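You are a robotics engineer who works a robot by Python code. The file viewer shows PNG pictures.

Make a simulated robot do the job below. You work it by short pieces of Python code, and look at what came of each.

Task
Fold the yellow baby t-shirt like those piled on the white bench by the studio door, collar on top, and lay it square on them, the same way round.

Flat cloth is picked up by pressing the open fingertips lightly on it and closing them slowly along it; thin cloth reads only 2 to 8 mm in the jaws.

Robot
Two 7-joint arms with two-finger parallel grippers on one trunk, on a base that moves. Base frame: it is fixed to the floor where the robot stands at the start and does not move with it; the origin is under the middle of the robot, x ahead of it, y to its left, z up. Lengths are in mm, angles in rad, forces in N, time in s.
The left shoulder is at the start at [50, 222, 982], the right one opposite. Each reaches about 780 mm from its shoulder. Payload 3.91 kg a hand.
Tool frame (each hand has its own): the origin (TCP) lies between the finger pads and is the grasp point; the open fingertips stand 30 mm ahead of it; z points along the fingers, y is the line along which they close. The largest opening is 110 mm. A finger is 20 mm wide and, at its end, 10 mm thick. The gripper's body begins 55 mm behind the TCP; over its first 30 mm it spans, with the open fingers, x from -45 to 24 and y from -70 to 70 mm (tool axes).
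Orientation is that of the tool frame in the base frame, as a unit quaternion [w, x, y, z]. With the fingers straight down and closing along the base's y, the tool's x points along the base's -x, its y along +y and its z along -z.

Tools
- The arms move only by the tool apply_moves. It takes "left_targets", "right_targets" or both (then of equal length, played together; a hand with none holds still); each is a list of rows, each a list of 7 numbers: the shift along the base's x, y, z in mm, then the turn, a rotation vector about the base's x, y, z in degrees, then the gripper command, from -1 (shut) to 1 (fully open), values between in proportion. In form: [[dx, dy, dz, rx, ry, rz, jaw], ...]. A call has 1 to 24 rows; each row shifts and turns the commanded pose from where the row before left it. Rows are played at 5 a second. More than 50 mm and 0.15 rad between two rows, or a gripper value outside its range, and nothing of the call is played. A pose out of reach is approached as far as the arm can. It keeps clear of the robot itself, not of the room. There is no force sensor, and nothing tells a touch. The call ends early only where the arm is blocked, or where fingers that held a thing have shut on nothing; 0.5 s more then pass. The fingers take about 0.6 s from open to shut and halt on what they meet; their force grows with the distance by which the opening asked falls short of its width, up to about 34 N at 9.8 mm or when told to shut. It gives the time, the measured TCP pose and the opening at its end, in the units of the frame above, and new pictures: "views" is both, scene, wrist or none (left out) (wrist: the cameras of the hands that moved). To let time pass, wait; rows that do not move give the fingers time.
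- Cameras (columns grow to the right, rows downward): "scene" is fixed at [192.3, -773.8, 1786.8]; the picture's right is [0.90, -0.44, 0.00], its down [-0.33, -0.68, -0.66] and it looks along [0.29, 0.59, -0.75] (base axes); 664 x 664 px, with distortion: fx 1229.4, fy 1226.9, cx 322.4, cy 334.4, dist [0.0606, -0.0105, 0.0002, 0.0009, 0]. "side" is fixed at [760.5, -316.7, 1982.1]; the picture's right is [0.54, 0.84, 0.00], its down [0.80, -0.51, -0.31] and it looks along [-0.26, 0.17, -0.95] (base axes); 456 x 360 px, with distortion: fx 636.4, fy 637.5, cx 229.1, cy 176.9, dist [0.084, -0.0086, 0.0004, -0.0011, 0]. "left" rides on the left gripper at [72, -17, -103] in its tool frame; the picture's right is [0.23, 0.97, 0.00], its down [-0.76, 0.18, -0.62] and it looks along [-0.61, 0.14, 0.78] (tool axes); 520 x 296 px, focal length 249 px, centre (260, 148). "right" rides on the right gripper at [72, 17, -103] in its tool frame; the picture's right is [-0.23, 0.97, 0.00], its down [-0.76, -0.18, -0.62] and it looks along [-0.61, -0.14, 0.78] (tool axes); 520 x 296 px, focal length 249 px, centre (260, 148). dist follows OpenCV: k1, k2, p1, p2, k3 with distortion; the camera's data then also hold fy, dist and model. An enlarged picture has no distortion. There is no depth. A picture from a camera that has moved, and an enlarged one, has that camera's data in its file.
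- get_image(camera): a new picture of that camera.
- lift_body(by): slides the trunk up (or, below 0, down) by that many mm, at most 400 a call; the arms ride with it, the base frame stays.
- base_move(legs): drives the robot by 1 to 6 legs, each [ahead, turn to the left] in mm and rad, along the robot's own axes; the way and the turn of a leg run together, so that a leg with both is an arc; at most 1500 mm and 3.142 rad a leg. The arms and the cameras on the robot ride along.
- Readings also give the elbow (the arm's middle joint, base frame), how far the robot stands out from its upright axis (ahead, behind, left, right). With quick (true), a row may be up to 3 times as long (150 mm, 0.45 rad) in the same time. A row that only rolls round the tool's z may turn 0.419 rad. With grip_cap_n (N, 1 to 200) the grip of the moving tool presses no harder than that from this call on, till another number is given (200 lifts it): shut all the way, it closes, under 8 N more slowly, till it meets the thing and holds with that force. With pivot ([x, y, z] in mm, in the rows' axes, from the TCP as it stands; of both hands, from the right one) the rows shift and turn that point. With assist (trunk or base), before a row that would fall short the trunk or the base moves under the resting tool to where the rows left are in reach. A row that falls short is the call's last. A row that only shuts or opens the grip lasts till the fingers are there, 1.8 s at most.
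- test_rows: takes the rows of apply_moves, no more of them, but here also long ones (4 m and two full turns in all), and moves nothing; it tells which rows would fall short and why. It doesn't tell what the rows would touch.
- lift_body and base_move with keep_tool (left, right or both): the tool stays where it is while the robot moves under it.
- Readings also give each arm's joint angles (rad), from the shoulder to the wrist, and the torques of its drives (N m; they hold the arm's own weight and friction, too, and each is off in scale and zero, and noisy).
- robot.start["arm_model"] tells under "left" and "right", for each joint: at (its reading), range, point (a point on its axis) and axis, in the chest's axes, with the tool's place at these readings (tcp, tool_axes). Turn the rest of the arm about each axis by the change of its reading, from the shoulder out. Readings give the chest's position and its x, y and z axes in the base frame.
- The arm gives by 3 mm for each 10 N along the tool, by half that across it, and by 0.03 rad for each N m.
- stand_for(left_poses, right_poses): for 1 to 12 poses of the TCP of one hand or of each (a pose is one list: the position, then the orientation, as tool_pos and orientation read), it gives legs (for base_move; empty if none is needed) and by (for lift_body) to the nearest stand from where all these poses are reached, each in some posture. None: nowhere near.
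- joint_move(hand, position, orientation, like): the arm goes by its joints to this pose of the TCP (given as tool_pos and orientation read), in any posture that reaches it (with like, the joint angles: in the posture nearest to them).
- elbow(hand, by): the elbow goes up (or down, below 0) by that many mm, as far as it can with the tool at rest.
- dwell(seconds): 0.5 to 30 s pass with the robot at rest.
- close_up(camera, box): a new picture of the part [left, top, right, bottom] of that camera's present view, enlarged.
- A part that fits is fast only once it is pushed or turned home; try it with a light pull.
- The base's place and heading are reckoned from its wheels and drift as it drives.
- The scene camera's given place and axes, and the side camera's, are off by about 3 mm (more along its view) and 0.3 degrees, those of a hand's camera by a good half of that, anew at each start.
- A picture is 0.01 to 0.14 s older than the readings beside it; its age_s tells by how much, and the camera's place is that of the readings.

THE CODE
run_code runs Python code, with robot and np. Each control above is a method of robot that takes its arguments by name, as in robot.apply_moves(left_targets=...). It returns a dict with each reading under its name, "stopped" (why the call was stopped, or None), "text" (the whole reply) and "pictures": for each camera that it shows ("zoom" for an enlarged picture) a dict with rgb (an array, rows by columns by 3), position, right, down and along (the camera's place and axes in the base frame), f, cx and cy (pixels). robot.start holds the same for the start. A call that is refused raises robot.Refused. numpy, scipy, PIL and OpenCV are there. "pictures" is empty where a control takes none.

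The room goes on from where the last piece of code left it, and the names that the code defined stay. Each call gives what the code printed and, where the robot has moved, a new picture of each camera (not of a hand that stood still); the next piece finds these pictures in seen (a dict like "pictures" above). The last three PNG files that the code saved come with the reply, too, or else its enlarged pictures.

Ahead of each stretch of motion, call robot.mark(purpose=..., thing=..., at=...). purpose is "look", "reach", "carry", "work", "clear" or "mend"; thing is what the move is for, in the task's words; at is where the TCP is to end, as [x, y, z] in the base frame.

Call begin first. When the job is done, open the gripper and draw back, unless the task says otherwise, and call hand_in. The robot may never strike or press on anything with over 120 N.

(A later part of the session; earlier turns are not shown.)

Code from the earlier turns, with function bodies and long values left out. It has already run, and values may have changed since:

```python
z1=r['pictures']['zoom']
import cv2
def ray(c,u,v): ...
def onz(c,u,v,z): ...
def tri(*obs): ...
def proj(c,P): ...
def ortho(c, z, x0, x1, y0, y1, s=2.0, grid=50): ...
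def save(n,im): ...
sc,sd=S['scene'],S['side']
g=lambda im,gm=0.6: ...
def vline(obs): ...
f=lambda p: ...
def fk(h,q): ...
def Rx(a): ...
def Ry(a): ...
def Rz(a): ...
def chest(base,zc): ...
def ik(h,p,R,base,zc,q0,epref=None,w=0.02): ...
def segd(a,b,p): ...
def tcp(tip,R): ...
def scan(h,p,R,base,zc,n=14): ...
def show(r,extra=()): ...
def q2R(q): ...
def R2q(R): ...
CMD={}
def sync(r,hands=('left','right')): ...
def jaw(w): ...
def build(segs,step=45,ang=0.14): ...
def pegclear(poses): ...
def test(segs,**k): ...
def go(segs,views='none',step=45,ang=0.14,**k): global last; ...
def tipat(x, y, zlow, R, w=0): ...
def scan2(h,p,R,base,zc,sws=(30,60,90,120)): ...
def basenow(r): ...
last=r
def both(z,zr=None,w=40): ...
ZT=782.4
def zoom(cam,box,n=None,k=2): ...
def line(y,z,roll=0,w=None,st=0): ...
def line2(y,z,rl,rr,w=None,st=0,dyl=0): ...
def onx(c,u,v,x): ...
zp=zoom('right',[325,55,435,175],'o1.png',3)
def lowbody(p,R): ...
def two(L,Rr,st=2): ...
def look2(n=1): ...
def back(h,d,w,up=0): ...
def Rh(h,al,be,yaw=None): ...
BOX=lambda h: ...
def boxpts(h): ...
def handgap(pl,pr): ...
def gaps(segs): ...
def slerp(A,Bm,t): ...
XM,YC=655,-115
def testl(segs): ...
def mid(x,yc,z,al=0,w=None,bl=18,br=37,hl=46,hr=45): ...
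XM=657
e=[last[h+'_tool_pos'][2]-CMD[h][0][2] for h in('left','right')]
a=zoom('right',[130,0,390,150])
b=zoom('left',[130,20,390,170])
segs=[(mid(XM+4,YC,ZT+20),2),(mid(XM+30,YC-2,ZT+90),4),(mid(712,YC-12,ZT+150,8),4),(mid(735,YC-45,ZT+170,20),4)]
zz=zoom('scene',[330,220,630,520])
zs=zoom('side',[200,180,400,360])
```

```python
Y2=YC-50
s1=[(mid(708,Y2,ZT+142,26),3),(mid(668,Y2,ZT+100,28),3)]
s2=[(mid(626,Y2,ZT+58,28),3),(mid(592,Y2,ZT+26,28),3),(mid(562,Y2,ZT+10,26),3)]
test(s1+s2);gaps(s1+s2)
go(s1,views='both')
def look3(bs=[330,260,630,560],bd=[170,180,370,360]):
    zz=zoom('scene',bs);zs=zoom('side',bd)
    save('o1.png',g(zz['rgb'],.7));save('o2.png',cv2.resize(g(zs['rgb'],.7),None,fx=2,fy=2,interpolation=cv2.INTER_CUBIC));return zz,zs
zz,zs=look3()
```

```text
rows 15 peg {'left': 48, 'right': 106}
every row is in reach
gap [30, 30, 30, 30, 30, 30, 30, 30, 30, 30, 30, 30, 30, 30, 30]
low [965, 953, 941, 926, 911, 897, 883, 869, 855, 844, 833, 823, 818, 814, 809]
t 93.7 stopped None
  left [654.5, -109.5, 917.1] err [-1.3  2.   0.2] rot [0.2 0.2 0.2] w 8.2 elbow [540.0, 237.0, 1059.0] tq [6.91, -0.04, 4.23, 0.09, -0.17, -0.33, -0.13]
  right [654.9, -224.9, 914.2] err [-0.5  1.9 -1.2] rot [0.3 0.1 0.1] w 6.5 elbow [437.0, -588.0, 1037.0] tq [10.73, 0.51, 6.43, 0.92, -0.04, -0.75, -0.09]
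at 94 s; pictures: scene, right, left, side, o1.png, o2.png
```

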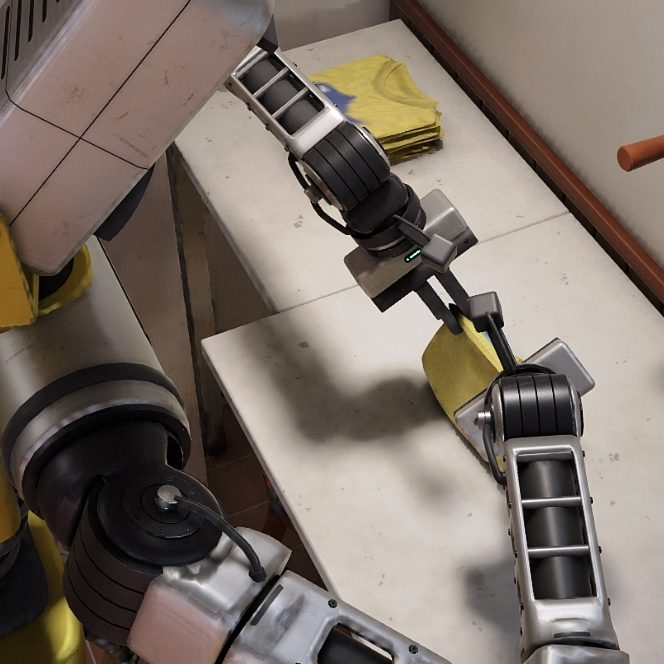

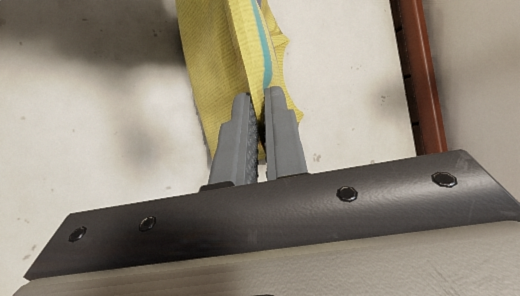

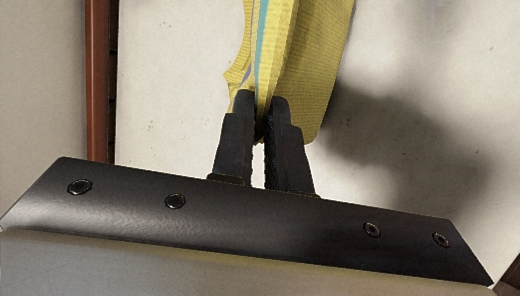

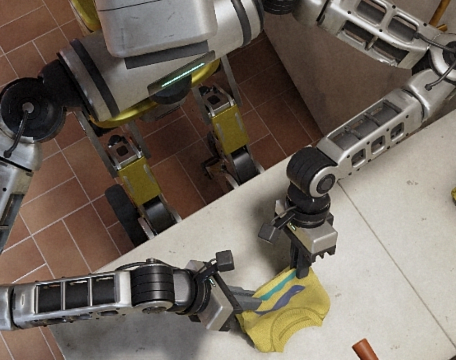

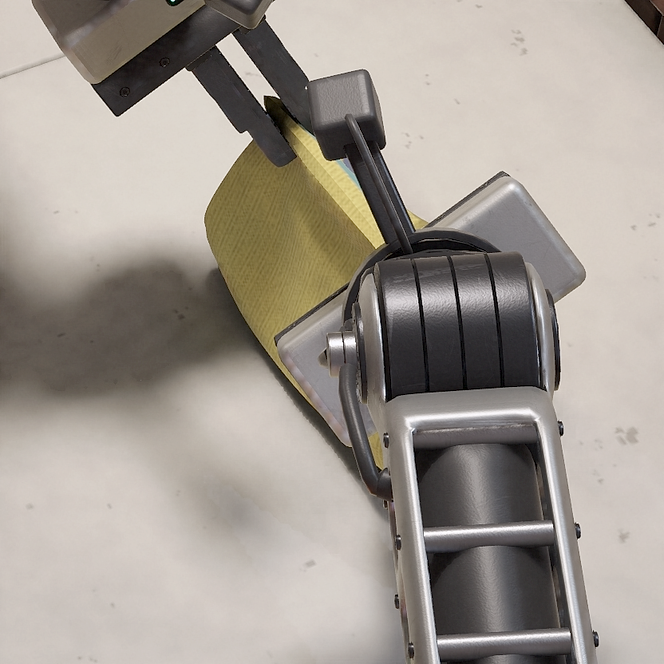

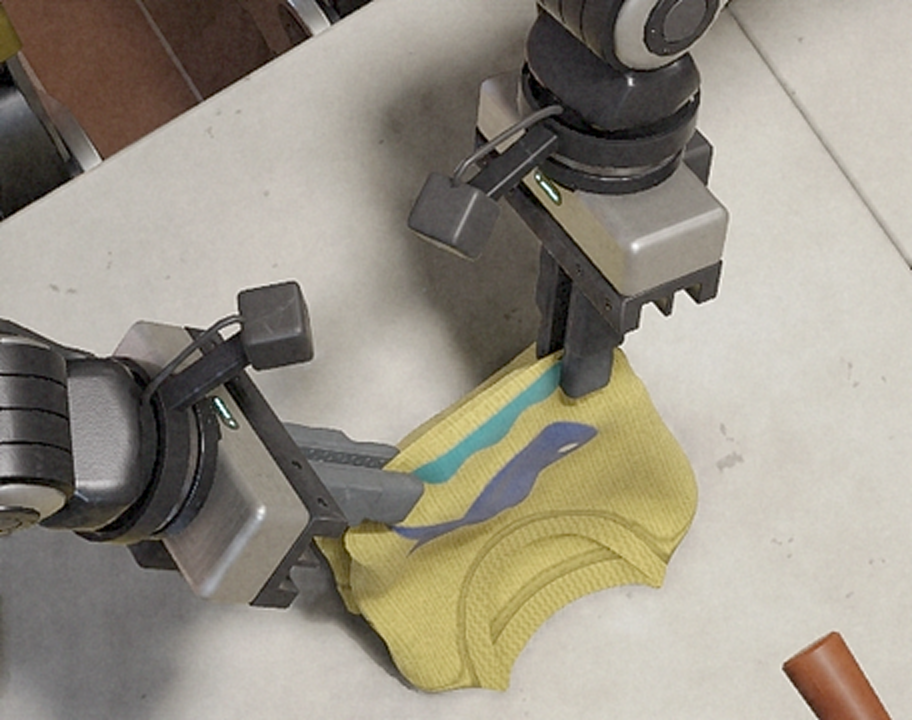

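```python
s2=[(mid(622,Y2,ZT+62,28),3),(mid(584,Y2,ZT+30,28),3),(mid(552,Y2,ZT+10,24),3)]
test(s2);gaps(s2)
go(s2,views='both')
zz,zs=look3([290,300,590,600],[150,180,350,360])
sideimg=robot.get_image(camera='side')['pictures']['side']
save('o3.png',np.hstack([ortho(last['pictures']['scene'],790,480,760,-280,-40,2.5,grid=20),ortho(zs,795,480,760,-280,-40,2.5,grid=20)]))
```

```text
rows 9 peg {'left': 144, 'right': 178}
every row is in reach
gap [30, 30, 30, 30, 30, 30, 30, 30, 30]
low [884, 871, 859, 848, 837, 827, 822, 817, 812]
t 96.1 stopped None
  left [539.6, -109.7, 827.5] err [-2.   1.8  0.5] rot [0.1 0.2 0. ] w 8.2 elbow [523.0, 234.0, 996.0] tq [6.01, 1.18, 3.2, 1.7, -0.13, -0.27, -0.06]
  right [540.2, -224.6, 824.1] err [-0.7  2.2 -1.4] rot [-0.  -0.1  0.1] w 6.5 elbow [383.0, -608.0, 1002.0] tq [7.68, 2.37, 4.62, 3.21, -0.08, -0.74, -0.08]
at 96 s; pictures: scene, right, left, side, o1.png, o2.png, o3.png
```

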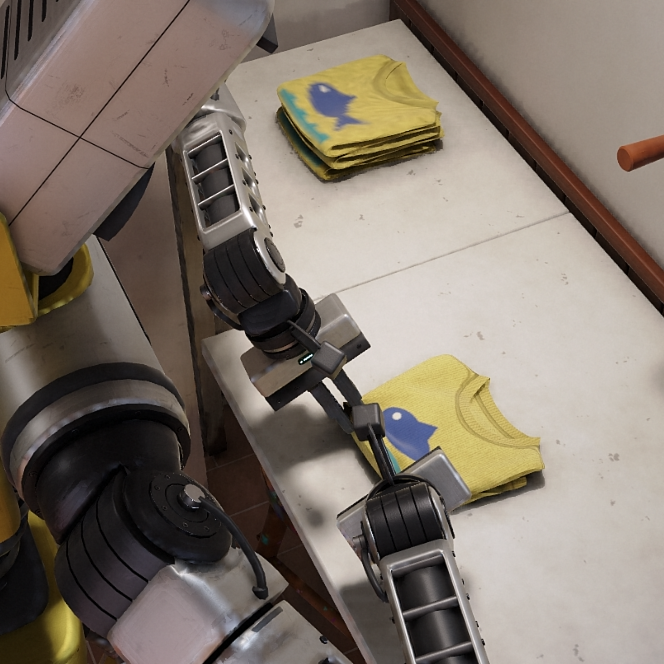

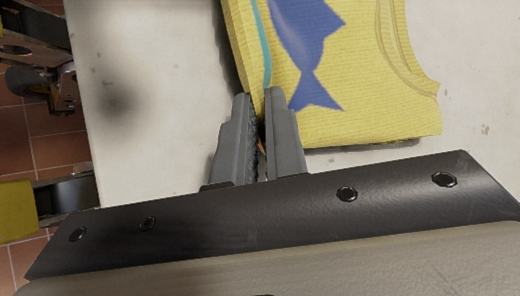

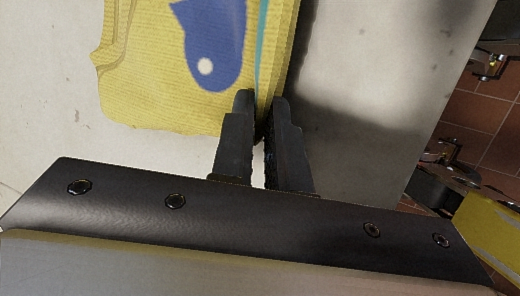

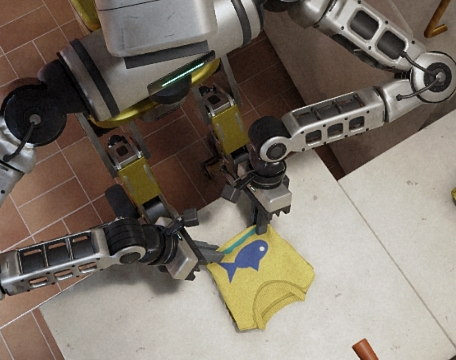

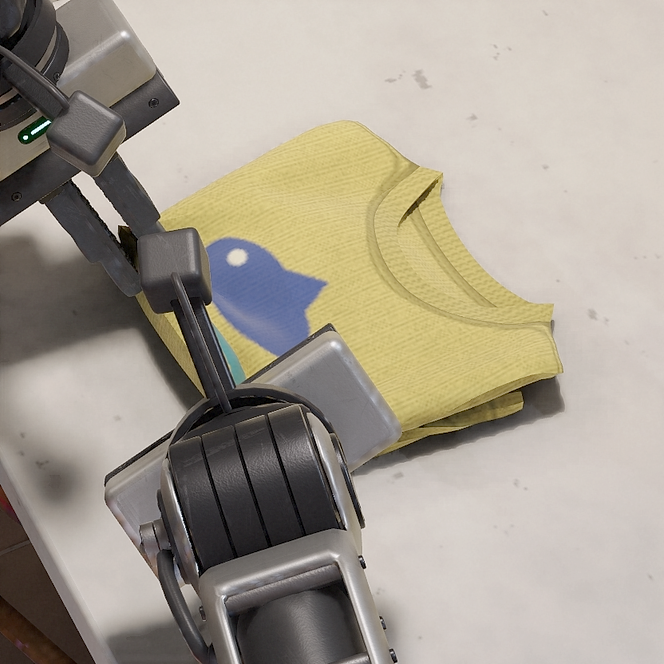

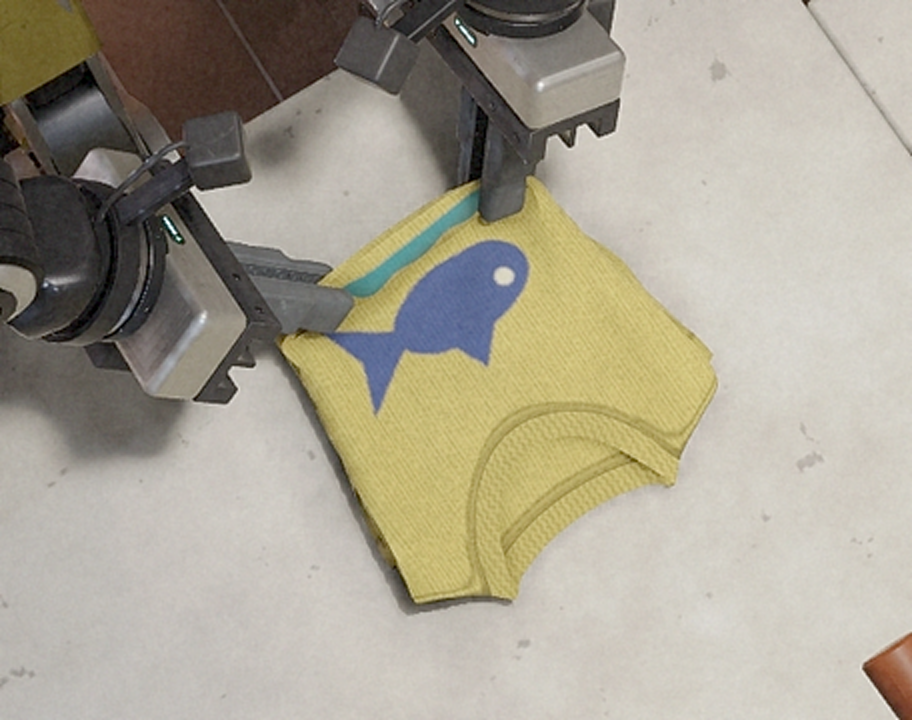

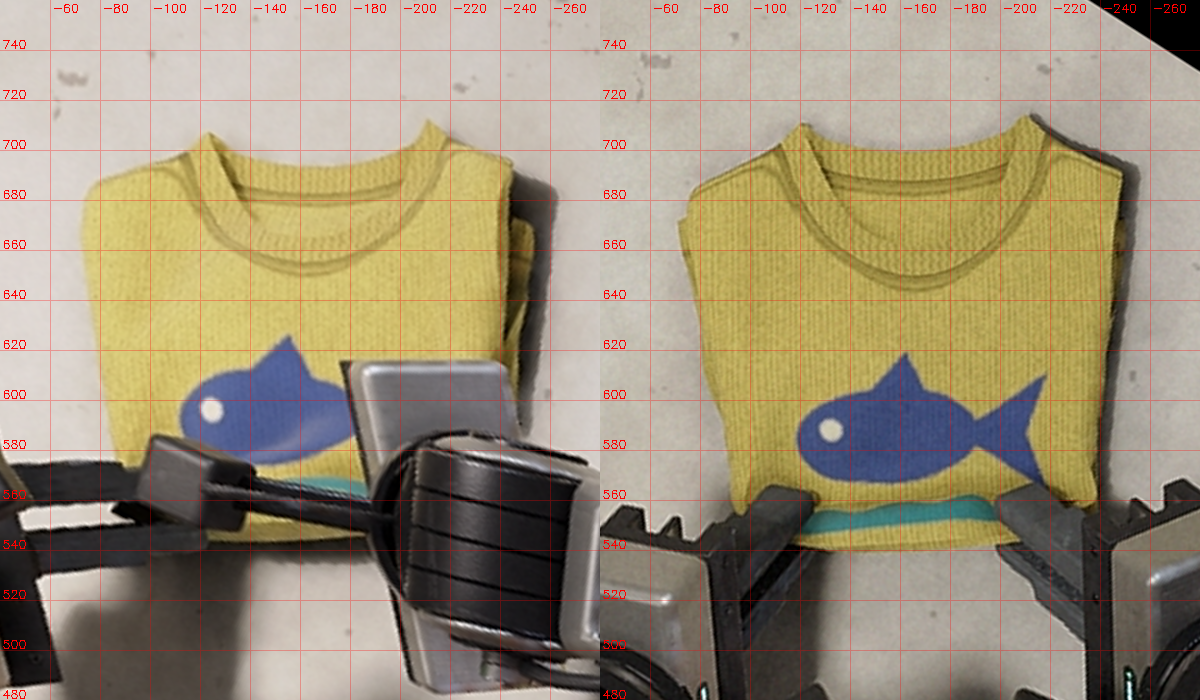

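```python
print('hang hem',[ (onz(sc,469.5,337,z).round(),onz(sc,560,435,z).round()) for z in (805,815,825)])
Q=last['pictures']
zR=zoom('right',[220,20,460,170]);zL=zoom('left',[70,20,310,170]);zS=zoom('scene',[420,340,560,520])
save('o1.png',cv2.resize(np.vstack([g(zR['rgb'],1.3),g(zL['rgb'],1.3)]),None,fx=2,fy=2,interpolation=cv2.INTER_CUBIC))
save('o2.png',g(zS['rgb'],.8))
print('eye',tri((zz,236,257),(zs,252,137.5)),'fin',tri((zz,328,283),(zs,244,183)),'collarL',tri((zz,443,173),(zs,337.5,243)),'collarR',tri((zz,553,304),(zs,257,301)),'shR',tri((zz,563,372),(zs,207,301)),'hemR',tri((zz,522,408),(zs,194,284)))
# pile from scene and the low right-hand view
print('pile eye',tri((z1,210,244),(zp,942/3,358/3)),'collar L',tri((z1,480,157),(zp,897/3,680/3)),'tail',tri((z1,365,360),(zp,770/3,590/3)),'loop',tri((z1,235,443),(zp,728/3,418/3)))
zP=zoom('scene',[265,40,455,195]);save('o3.png',ortho(zP,838,640,900,180,420,3.5,grid=20))
```

```text
hang hem [(array([710., -77., 805.]), array([ 723., -227.,  805.])), (array([704., -84., 815.]), array([ 718., -232.,  815.])), (array([699., -91., 825.]), array([ 713., -238.,  825.]))]
eye (array([ 589.8, -134. ,  804.5]), [0.5, 0.5]) fin (array([ 621. , -163.4,  801.8]), [0.6, 0.6]) collarL (array([ 711.6, -118.5,  781.3]), [0.3, 0.3]) collarR (array([ 714.5, -210.1,  785.8]), [0.5, 0.5]) shR (array([ 691.2, -249.7,  798.2]), [0.4, 0.4]) hemR (array([ 671.3, -250.7,  784.5]), [0.4, 0.4])
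pile eye (array([733.8, 324.3, 845.8]), [1.2, 1.2]) collar L (array([852.3, 331.5, 841.7]), [1.0, 1.0]) tail (array([755.1, 243. , 844.1]), [2.4, 2.4]) loop (array([694.2, 225.7, 840.8]), [2.1, 2.1])
at 96 s; pictures: o1.png, o2.png, o3.png
```

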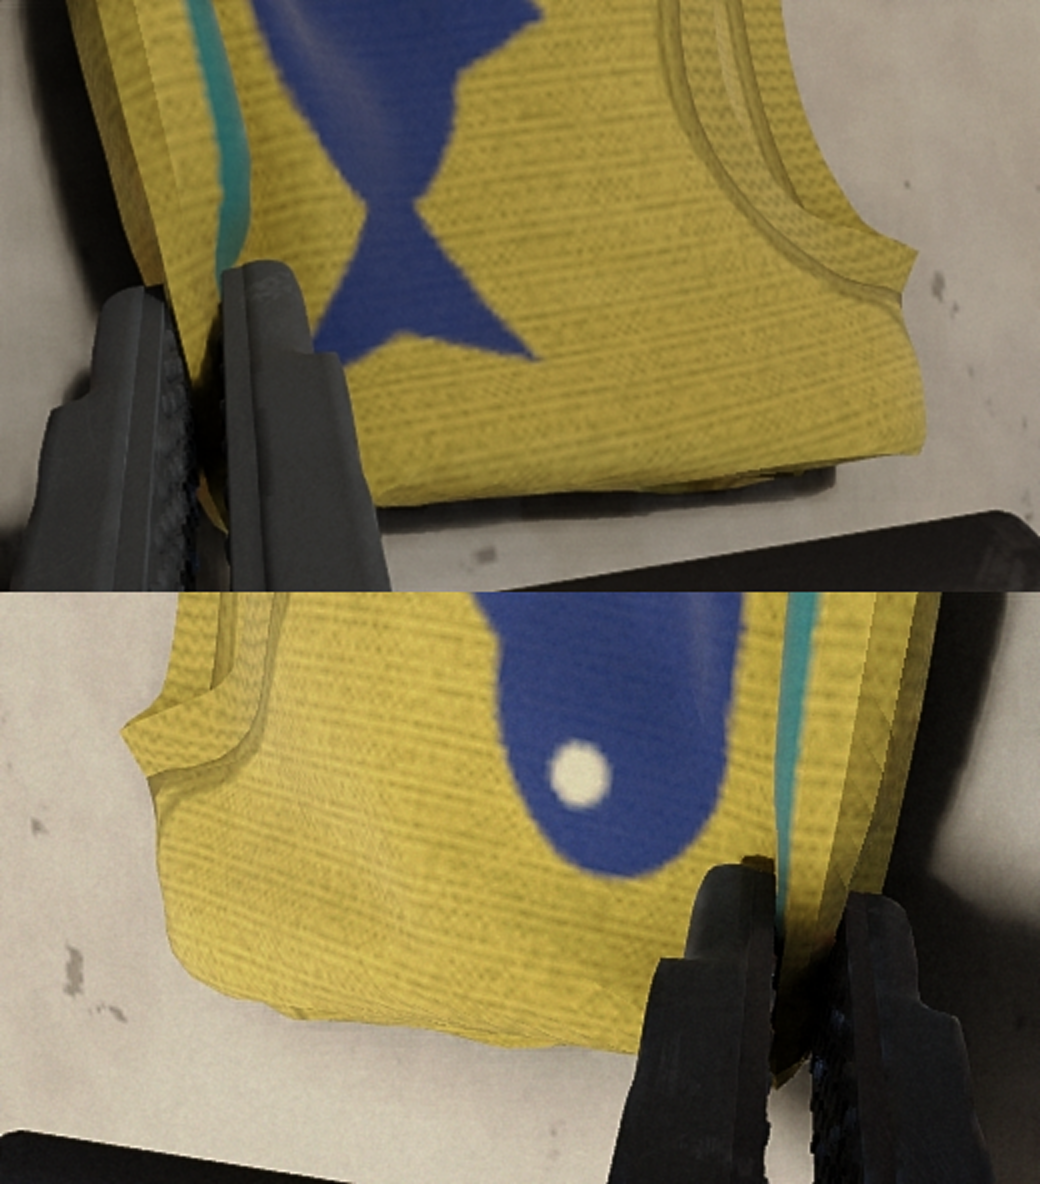

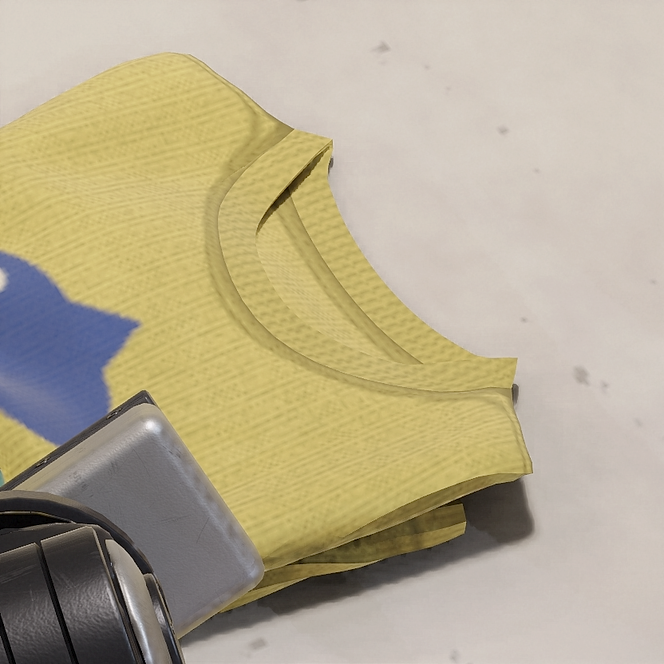

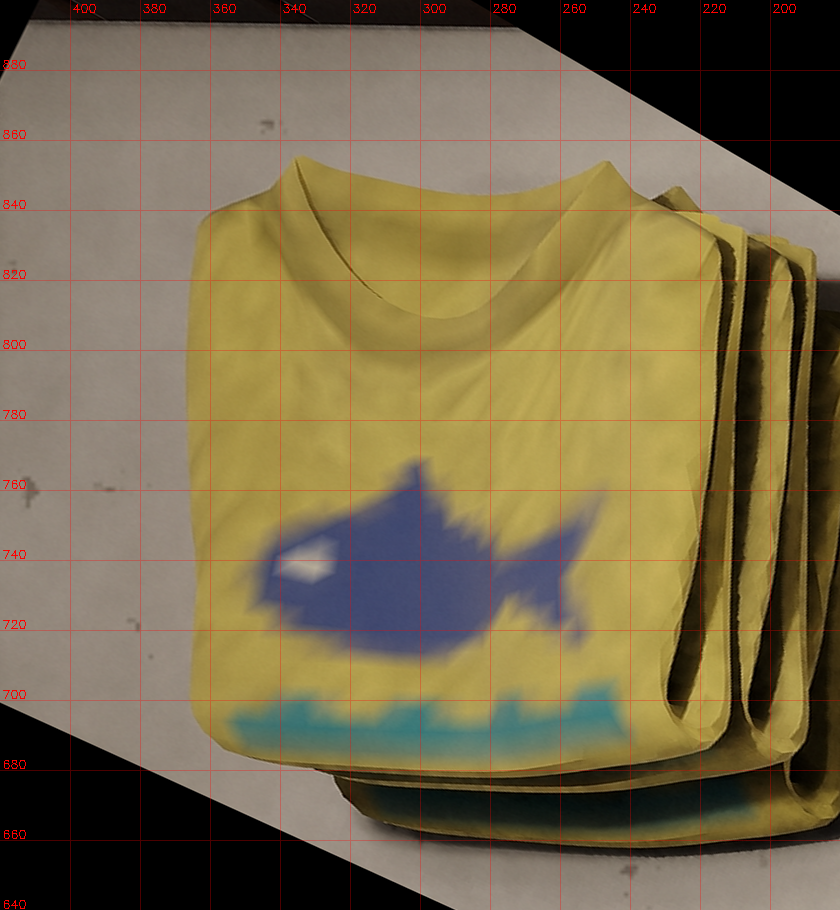

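```python
BOX=lambda h:[((-10,10),(-28,28),(-55,30)),((-26,26),(-72,72),(-110,-55)),((-47,0),(-28,28),(-110,-55)),((-46,46),(-50,50),(-240,-110)),((55,92),((-35,1) if h=='left' else (-1,35)),(-126,-88)),((20,60),(-22,22),(-135,-108))]
def tipc(h): return CMD[h][0]+30*CMD[h][1][:,2]
print(tipc('left'),tipc('right'))
for be in (42,46,50,54):
    for y in (-164,-158):
        RR=Rh('right',24,be);p=tcp((551,y,803),RR)
        print(be,y,'gap',handgap((CMD['left'][0]+[0,0,8],CMD['left'][1]),(p,RR)),'low',lowbody(p,RR))
B,ZC=basenow(last);print(B,ZC)
for th in (30,35,40):
  for nm,tip,al in (('hang',(845,292,1005),35),('end',(700,292,868),35)):
    R=Rh('right',al,48);print(th,nm);scan2('right',tcp(tip,R),R,(B[0],B[1],th),ZC,sws=(80,))
```

```text
[ 553.         -121.          800.91732372] [ 551.         -209.          803.59216681]
42 -164 gap 4 low 804.3
42 -158 gap 0 low 804.3
46 -164 gap 13 low 798.5
46 -158 gap 7 low 798.5
50 -164 gap 23 low 792.5
50 -158 gap 17 low 792.5
54 -164 gap 28 low 786.5
54 -158 gap 22 low 786.5
(225.3, -127.4, -1.7363987929219948) 1101.9
30 hang
   80 80 [ 1.56 -0.02 -1.39  0.63 -1.84  0.68 -0.61] elbow [ 625. -125. 1101.]
   80 80 [ 1.56 -0.02 -1.39  0.63  1.3  -0.68  2.53] elbow [ 625. -125. 1101.]
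   dist 569
30 end
   80 80 [ 1.28  0.08 -1.54  1.25 -2.63  0.77  0.25] elbow [ 630. -156. 1018.]
   80 80 [ 1.28  0.08 -1.54  1.25  0.51 -0.77 -2.9 ] elbow [ 630. -156. 1018.]
   80 47 [ 0.97 -0.   -1.06  1.25  0.33 -0.91  2.97] elbow [ 587. -153.  941.]
   dist 498
35 hang
   80 80 [ 1.54  0.18 -1.39  0.86 -1.97  0.72 -0.44] elbow [ 656. -138. 1096.]
   80 80 [ 1.54  0.18 -1.39  0.86  1.17 -0.72  2.7 ] elbow [ 656. -138. 1096.]
   dist 549
35 end
   80 80 [ 1.27  0.21 -1.52  1.37 -2.68  0.82  0.3 ] elbow [ 650. -155. 1015.]
   80 80 [ 1.27  0.21 -1.52  1.37  0.46 -0.82 -2.84] elbow [ 650. -155. 1015.]
   80 44 [ 0.9   0.09 -0.97  1.37  0.28 -0.97  2.97] elbow [ 597. -151.  926.]
   dist 479
40 hang
   80 80 [ 1.52  0.35 -1.38  1.03 -2.06  0.76 -0.33] elbow [ 679. -146. 1092.]
   80 80 [ 1.52  0.35 -1.38  1.03  1.08 -0.76  2.81] elbow [ 679. -146. 1092.]
   dist 529
40 end
   80 80 [ 1.25  0.34 -1.5   1.48 -2.71  0.87  0.35] elbow [ 668. -152. 1013.]
   80 80 [ 1.25  0.34 -1.5   1.48  0.43 -0.87 -2.79] elbow [ 668. -152. 1013.]
   80 42 [ 0.83  0.18 -0.89  1.48  0.24 -1.03  2.97] elbow [ 605. -148.  913.]
   dist 460
at 96 s; pictures: none, as the robot has not moved
```

```python
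RR0=CMD['right'][1];RR=Rh('right',24,50);pl,Rl,_=CMD['left']
s=[({'right':(tcp((550,-210,805),Rh('right',24,39)),Rh('right',24,39),32),'left':(pl+[0,0,2],Rl,0)},2),
   ({'right':(tcp((550,-190,805),Rh('right',24,48)),Rh('right',24,48),32),'left':(pl+[-1,0,7],Rl,0)},2),
   ({'right':(tcp((551,-161,804),RR),RR,32),'left':(pl+[-1,0,8],Rl,0)},3)]
test(s);gaps(s)
robot.mark(purpose='reach',thing='middle of the folded t-shirt',at=tcp((551,-161,804),RR).round().tolist())
go(s,views='both')
zz,zs=look3([310,330,550,570],[170,180,330,340])
zR=zoom('right',[130,0,390,150]);zL=zoom('left',[130,0,390,150])
save('o3.png',cv2.resize(np.vstack([g(zR['rgb'],1.),g(zL['rgb'],1.)]),None,fx=2,fy=2,interpolation=cv2.INTER_CUBIC))
```

```text
rows 7 peg {'left': 260, 'right': 277}
every row is in reach
gap [39, 42, 43, 44, 36, 28, 20]
low [811, 810, 804, 797, 796, 794, 793]
t 98.2 stopped None
  left [539.4, -109.6, 834.6] err [-1.2  1.9 -0.4] rot [0.1 0.2 0.1] w 8.2 elbow [525.0, 233.0, 999.0] tq [6.01, 0.75, 3.4, 1.91, -0.19, -0.29, -0.05]
  right [541.8, -181.6, 819.9] err [-0.9  2.2 -1.7] rot [-0.  -0.3 -0.2] w 31.5 elbow [394.0, -594.0, 983.0] tq [7.28, 1.92, 5.17, 3.48, -0.09, -0.98, 0.01]
at 98 s; pictures: scene, right, left, side, o1.png, o2.png, o3.png
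```

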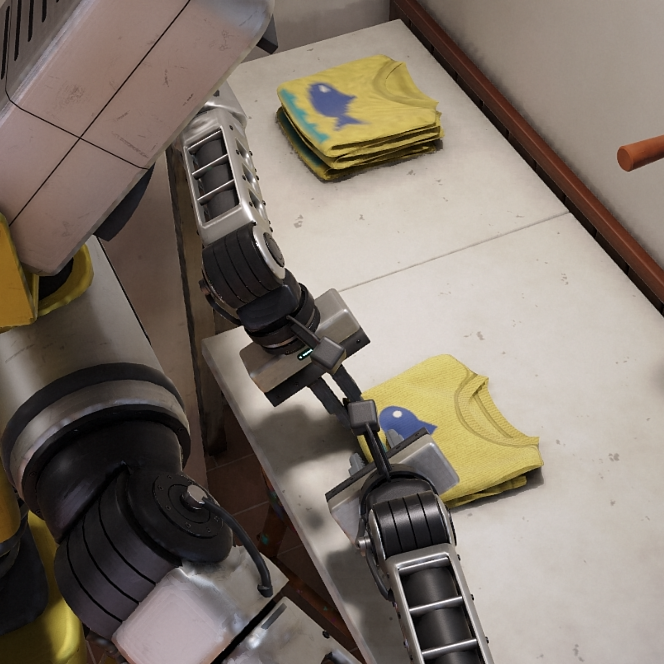

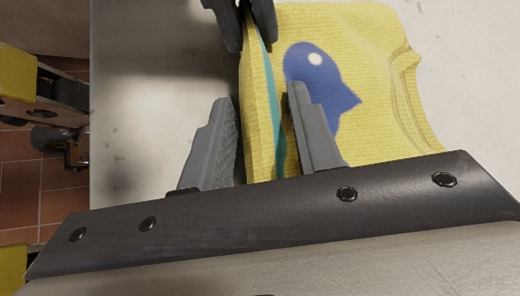

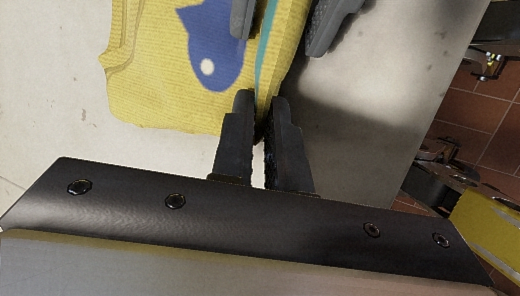

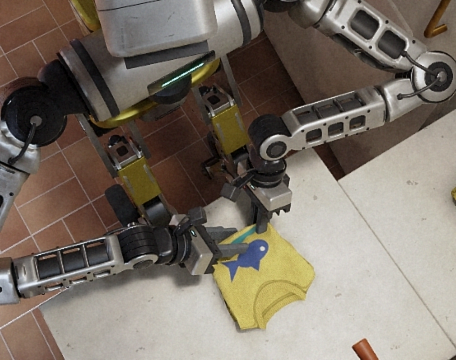

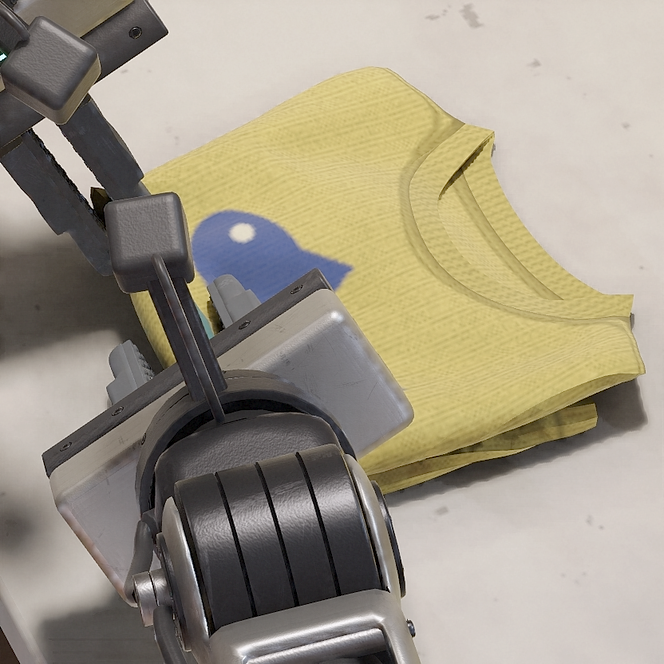

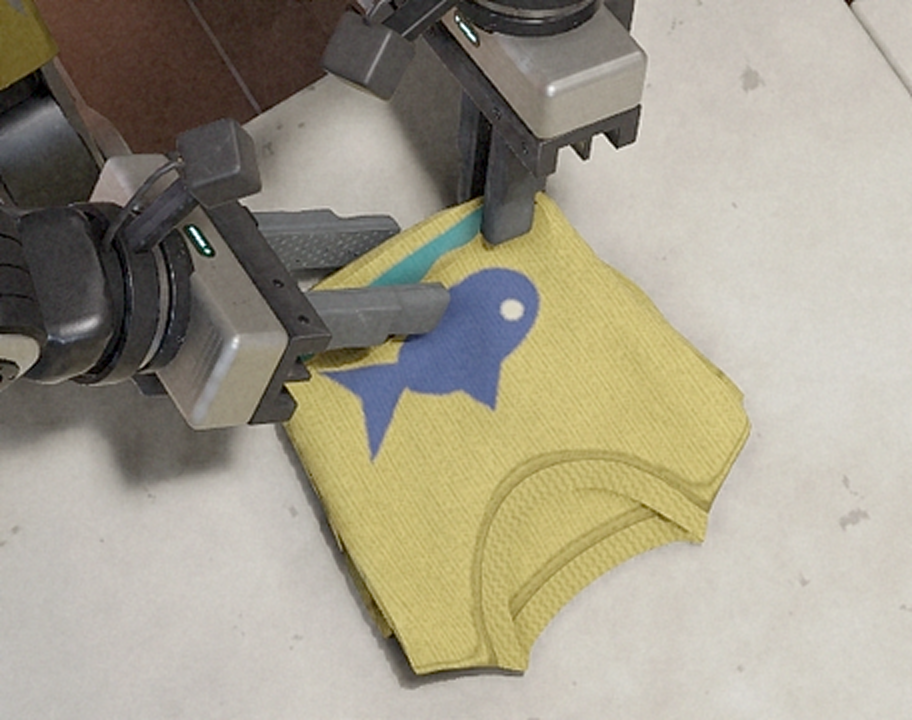

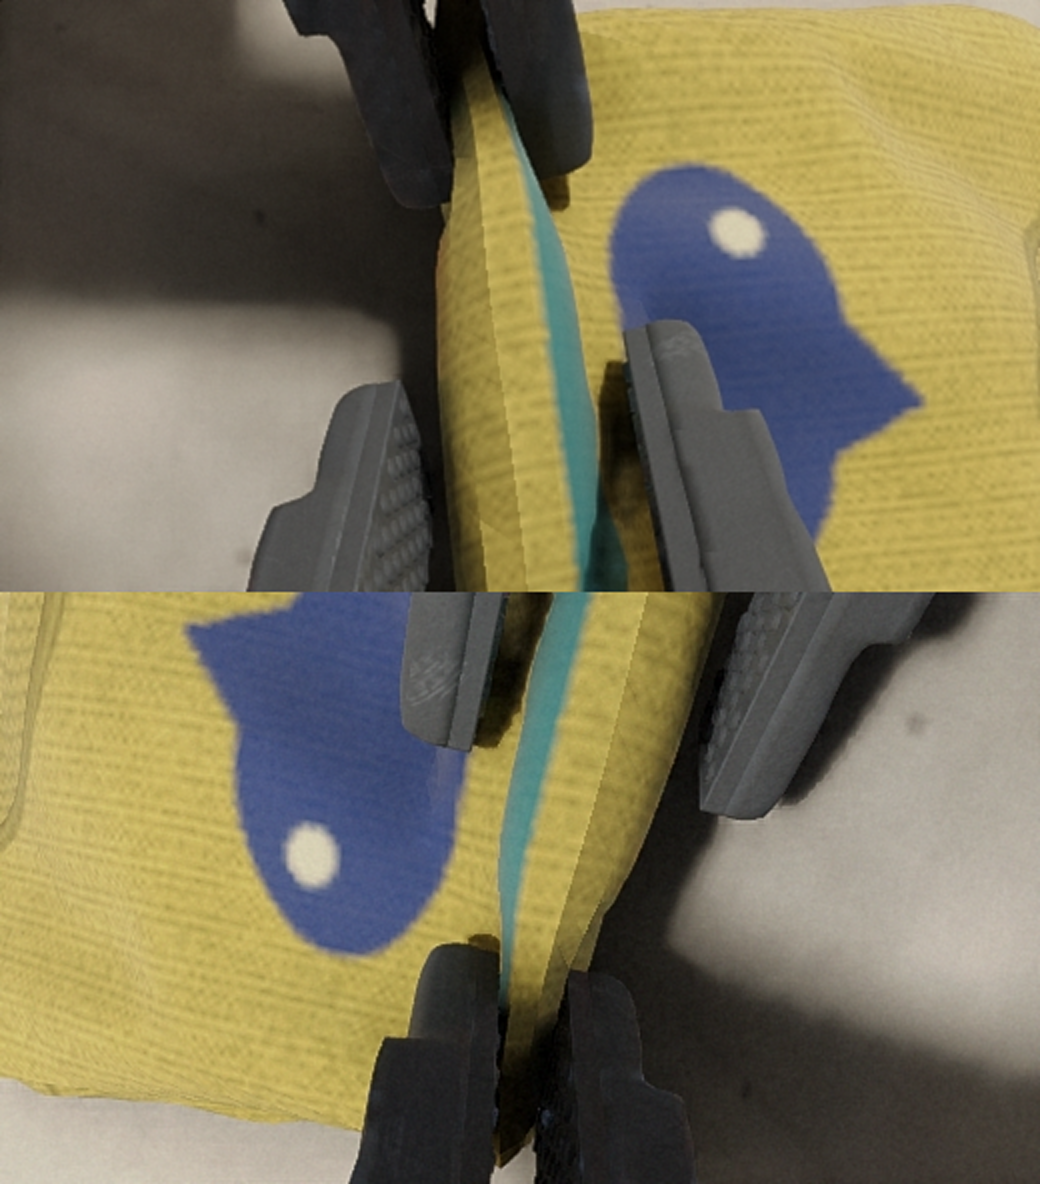

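```python
pr,RR,_=CMD['right']
go([({'right':(pr+[0,-1,0],RR,0)},3),({'right':(None,None,0)},1)])
assert last['right_grip_width']>3
pl,Rl,_=CMD['left']
RLp=Rh('left',0,0)
s=[({'left':(pl+[0,1,2],Rl,30)},1),({'left':(pl-45*Rl[:,2]+[0,8,0],Rl,40)},2),({'left':((545,-50,960),Rh('left',8,8),40)},3),({'left':((556,-15,1085),RLp,40)},4)]
test(s);print([handgap(p,(pr,RR)) for p in build(s)[2]['left']])
robot.mark(purpose='clear',thing='folded t-shirt',at=[556,-15,1085])
go(s[:3],views='wrist')
print(last['left_joint angles'])
```

```text
t 109.2 stopped None
  right [541.6, -183.2, 820.1] err [-1.1  1.6 -1.5] rot [-0.  -0.3 -0.2] w 8.5 elbow [393.0, -595.0, 984.0] tq [7.51, 1.85, 4.91, 3.6, -0.01, -0.84, -0.01]
rows 10 peg {'left': 204}
left hand would fall short: row 3 (row 3: joint 4 at its end (1 is at the shoulder); short by 5.0 mm and 0.0 rad; another posture of the arm reaches the last pose; with assist the robot looks for a place from which the rows are in reach)
[21, 38, 59, 77, 99, 124, 138, 153, 173, 197]
t 110.3 stopped None
  left [523.8, -89.7, 870.9] err [-21.2 -39.7 -89.1] rot [ -9.9 -15.6  -2.7] w 40.5 elbow [523.0, 250.0, 1022.0] tq [5.31, 1.18, 2.99, 1.17, -0.32, -0.32, -0.03]
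[1.244, 0.648, -1.604, 2.51, -2.389, 1.45, 0.236]
at 110 s; pictures: scene, right, left, side
```

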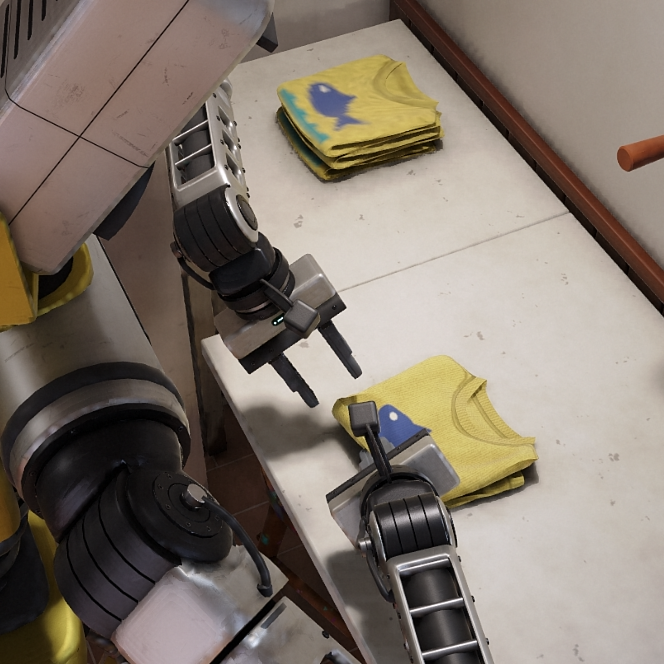

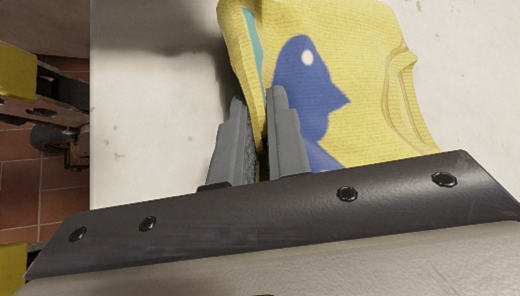

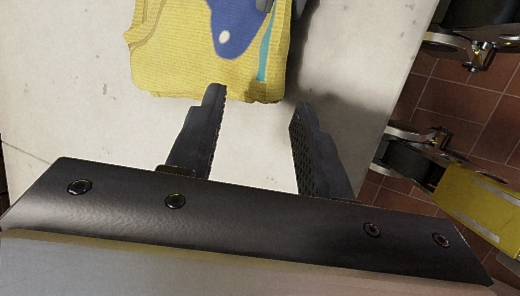

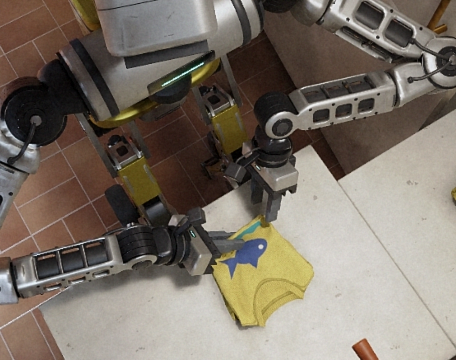

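```python
print(last['text'][:600])
sync(last,('left',))
zL=zoom('left',[110,0,330,125]);save('o1.png',cv2.resize(zL['rgb'],None,fx=2,fy=2,interpolation=cv2.INTER_CUBIC))
def RT(x,y,z,al=28,be=50,w=0,yaw=None):
    R=Rh('right',al,be,yaw);return (tcp((x,y,z),R),R,w)
s=[({'left':((560,-60,930),Rh('left',8,8),40),'right':RT(556,-162,812,24)},3),
   ({'left':((570,-25,1020),RLp,40),'right':RT(600,-162,870,24)},4),
   ({'left':((565,-10,1090),RLp,40),'right':RT(660,-162,945,22)},4),
   ({'left':((565,-10,1095),RLp,40),'right':RT(685,-155,1015,18)},4)]
test(s);gaps(s)
```

```text
time: 110.3
left_tool_pos: [523.8, -89.7, 870.9]
left_orientation: [0.034, -0.653, 0.713, -0.252]
left_grip_width: 40.5
left_joint angles: [1.244, 0.648, -1.604, 2.51, -2.389, 1.45, 0.236]
left_joint torques: [5.31, 1.18, 2.99, 1.17, -0.32, -0.32, -0.03]
left_elbow: [523.0, 250.0, 1022.0]
left hand out of reach, approached as far as the arm can: row 3 (row 3: joint 4 at its end (1 is at the shoulder); short by 5.0 mm and 0.0 rad)
right_tool_pos: [541.8, -183.5, 820.3]
right_orientation: [-0.152, 0.572, 0.683, 0.429]
right_grip_width: 8.5
right_joint angles: [0.833, 1.004, -1.487, 2.288, -2.349
rows 15 peg {'left': 183, 'right': 89}
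every row is in reach
gap [64, 74, 89, 96, 103, 110, 118, 119, 120, 123, 129, 119, 109, 101, 96]
low [796, 798, 801, 816, 830, 845, 859, 878, 898, 917, 937, 955, 974, 993, 1012]
at 110 s; pictures: scene, side, o1.png
```

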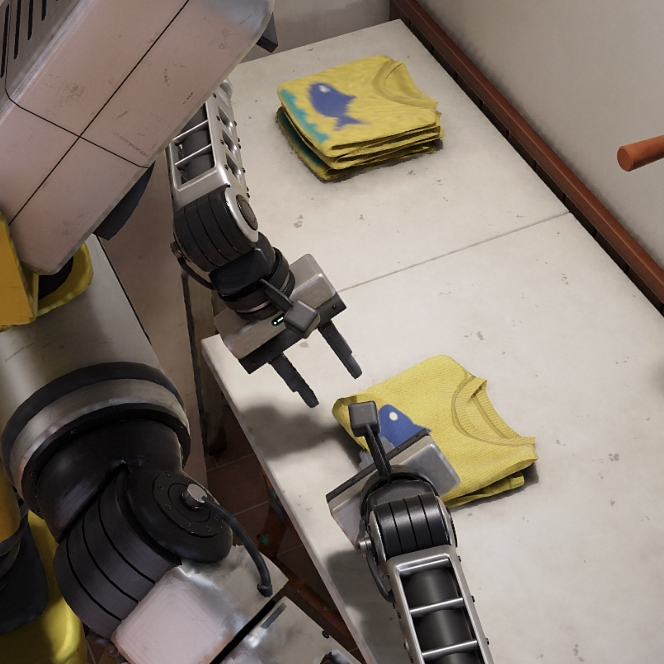

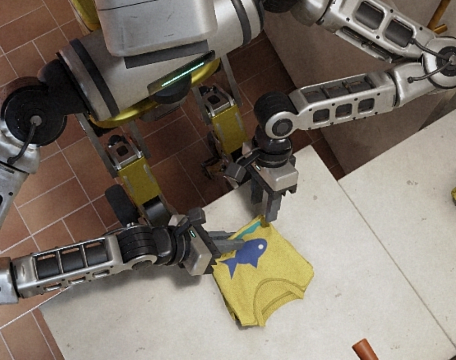

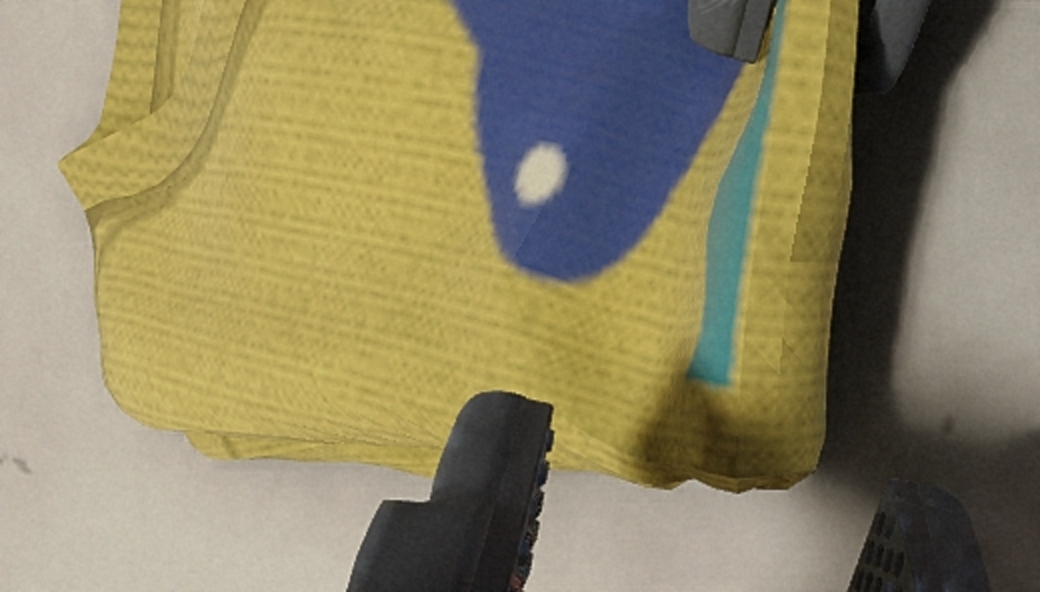

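```python
robot.mark(purpose='carry',thing='folded t-shirt to the pile',at=[690,268,885])
go(s,views='both');show(last)
zz,zs=look3([400,150,664,460],[200,180,400,360])
```

```text
t 113.7 stopped None
  left [565.8, -9.4, 1094.3] err [ 0.8  0.6 -0.7] rot [ 0.2 -0.1 -0.1] w 40.5 elbow [504.0, 261.0, 1209.0] tq [6.18, -0.39, 3.19, -2.31, 0.02, -0.06, -0.08]
  right [677.9, -175.9, 1031.9] err [-0.7  2.  -1.4] rot [-0.2  0.1 -0. ] w 8.5 elbow [484.0, -556.0, 1082.0] tq [12.88, -0.21, 7.43, -0.19, 0.24, -0.9, 0.05]
stopped None
time 113.7
left_tool_pos [565.8, -9.4, 1094.3]
left_orientation [0.002, -0.699, 0.715, 0.001]
left_grip_width 40.5
left_elbow [504.0, 261.0, 1209.0]
left_joint angles [2.021, 0.691, -1.431, 1.988, -1.072, 1.806, -0.183]
left_joint torques [6.18, -0.39, 3.19, -2.31, 0.02, -0.06, -0.08]
right_tool_pos [677.9, -175.9, 1031.9]
right_orientation [-0.19, 0.594, 0.674, 0.396]
right_grip_width 8.5
right_elbow [484.0, -556.0, 1082.0]
right_joint angles [1.459, 0.792, -1.272, 1.902, -1.346, 0.918, -0.684]
right_joint torques [12.88, -0.21, 7.43, -0.19, 0.24, -0.9, 0.05]
robot x, y, heading [224.7, -123.2, -0.028]
chest position [225.4, -127.1, 1101.1]
stands out [500.0, 290.0, 460.0, 490.0]
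at 115 s; pictures: scene, right, left, side, o1.png, o2.png
```

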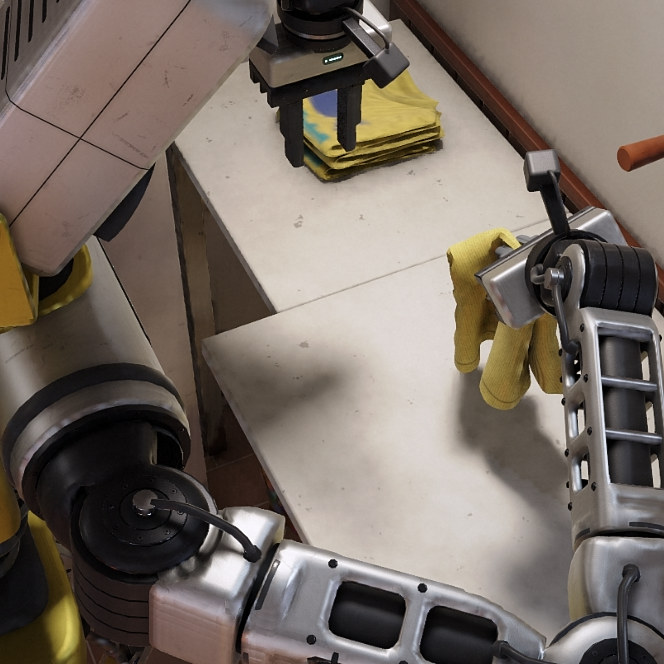

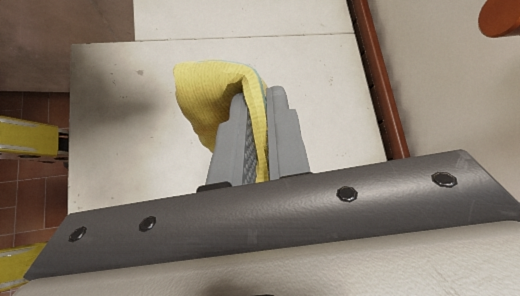

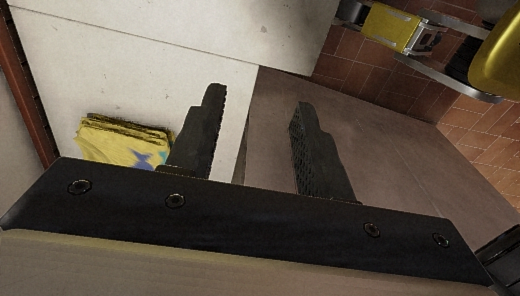

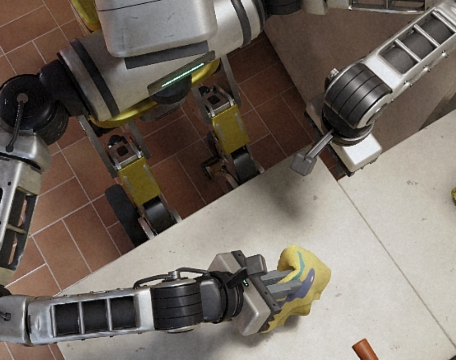

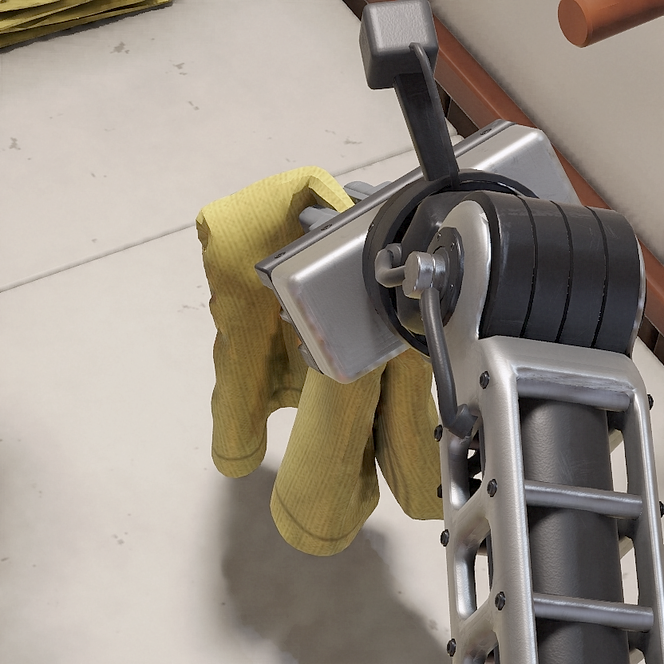

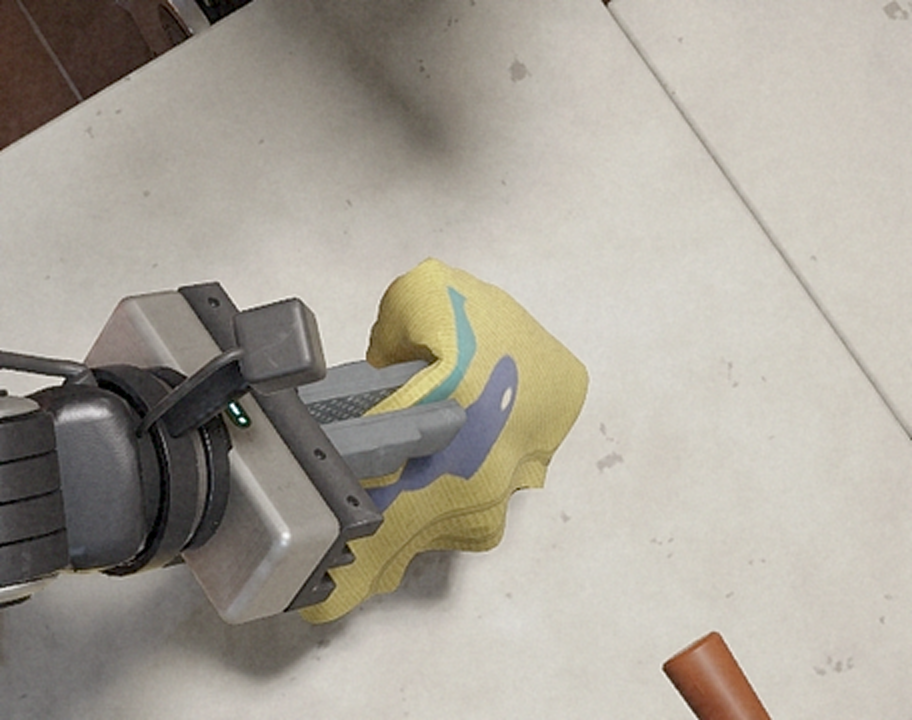

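```python
zR=zoom('right',[150,40,330,190]);save('o1.png',cv2.resize(g(zR['rgb'],1.2),None,fx=2,fy=2,interpolation=cv2.INTER_CUBIC))
z1s=zoom('scene',[430,215,590,415]);save('o2.png',cv2.resize(g(z1s['rgb'],.7),None,fx=1.5,fy=1.5,interpolation=cv2.INTER_CUBIC))
z2s=zoom('side',[250,235,345,330]);save('o3.png',cv2.resize(g(z2s['rgb'],.8),None,fx=2,fy=2,interpolation=cv2.INTER_CUBIC))
print('ridge left end',tri((zz,200,210),(zs,215,130)),tri((zz,200,210),(seen['right'],176,65)))
for z in (850,860,870): print(z,[onz(zz,u,v,z).round() for u,v in((235,476),(280,410),(320,555),(420,520))])
print(tipc('right'))
```

```text
ridge left end (array([ 640.2, -120.8, 1007.2]), [0.0, 0.0]) (array([ 639.1, -119.9, 1009.3]), [2.1, 2.1])
850 [array([ 658., -146.,  850.]), array([ 697., -121.,  850.]), array([ 669., -203.,  850.]), array([ 720., -206.,  850.])]
860 [array([ 653., -153.,  860.]), array([ 692., -128.,  860.]), array([ 664., -209.,  860.]), array([ 714., -212.,  860.])]
870 [array([ 648., -160.,  870.]), array([ 687., -135.,  870.]), array([ 658., -215.,  870.]), array([ 709., -218.,  870.])]
[ 685. -155. 1015.]
at 116 s; pictures: o1.png, o2.png, o3.png
```

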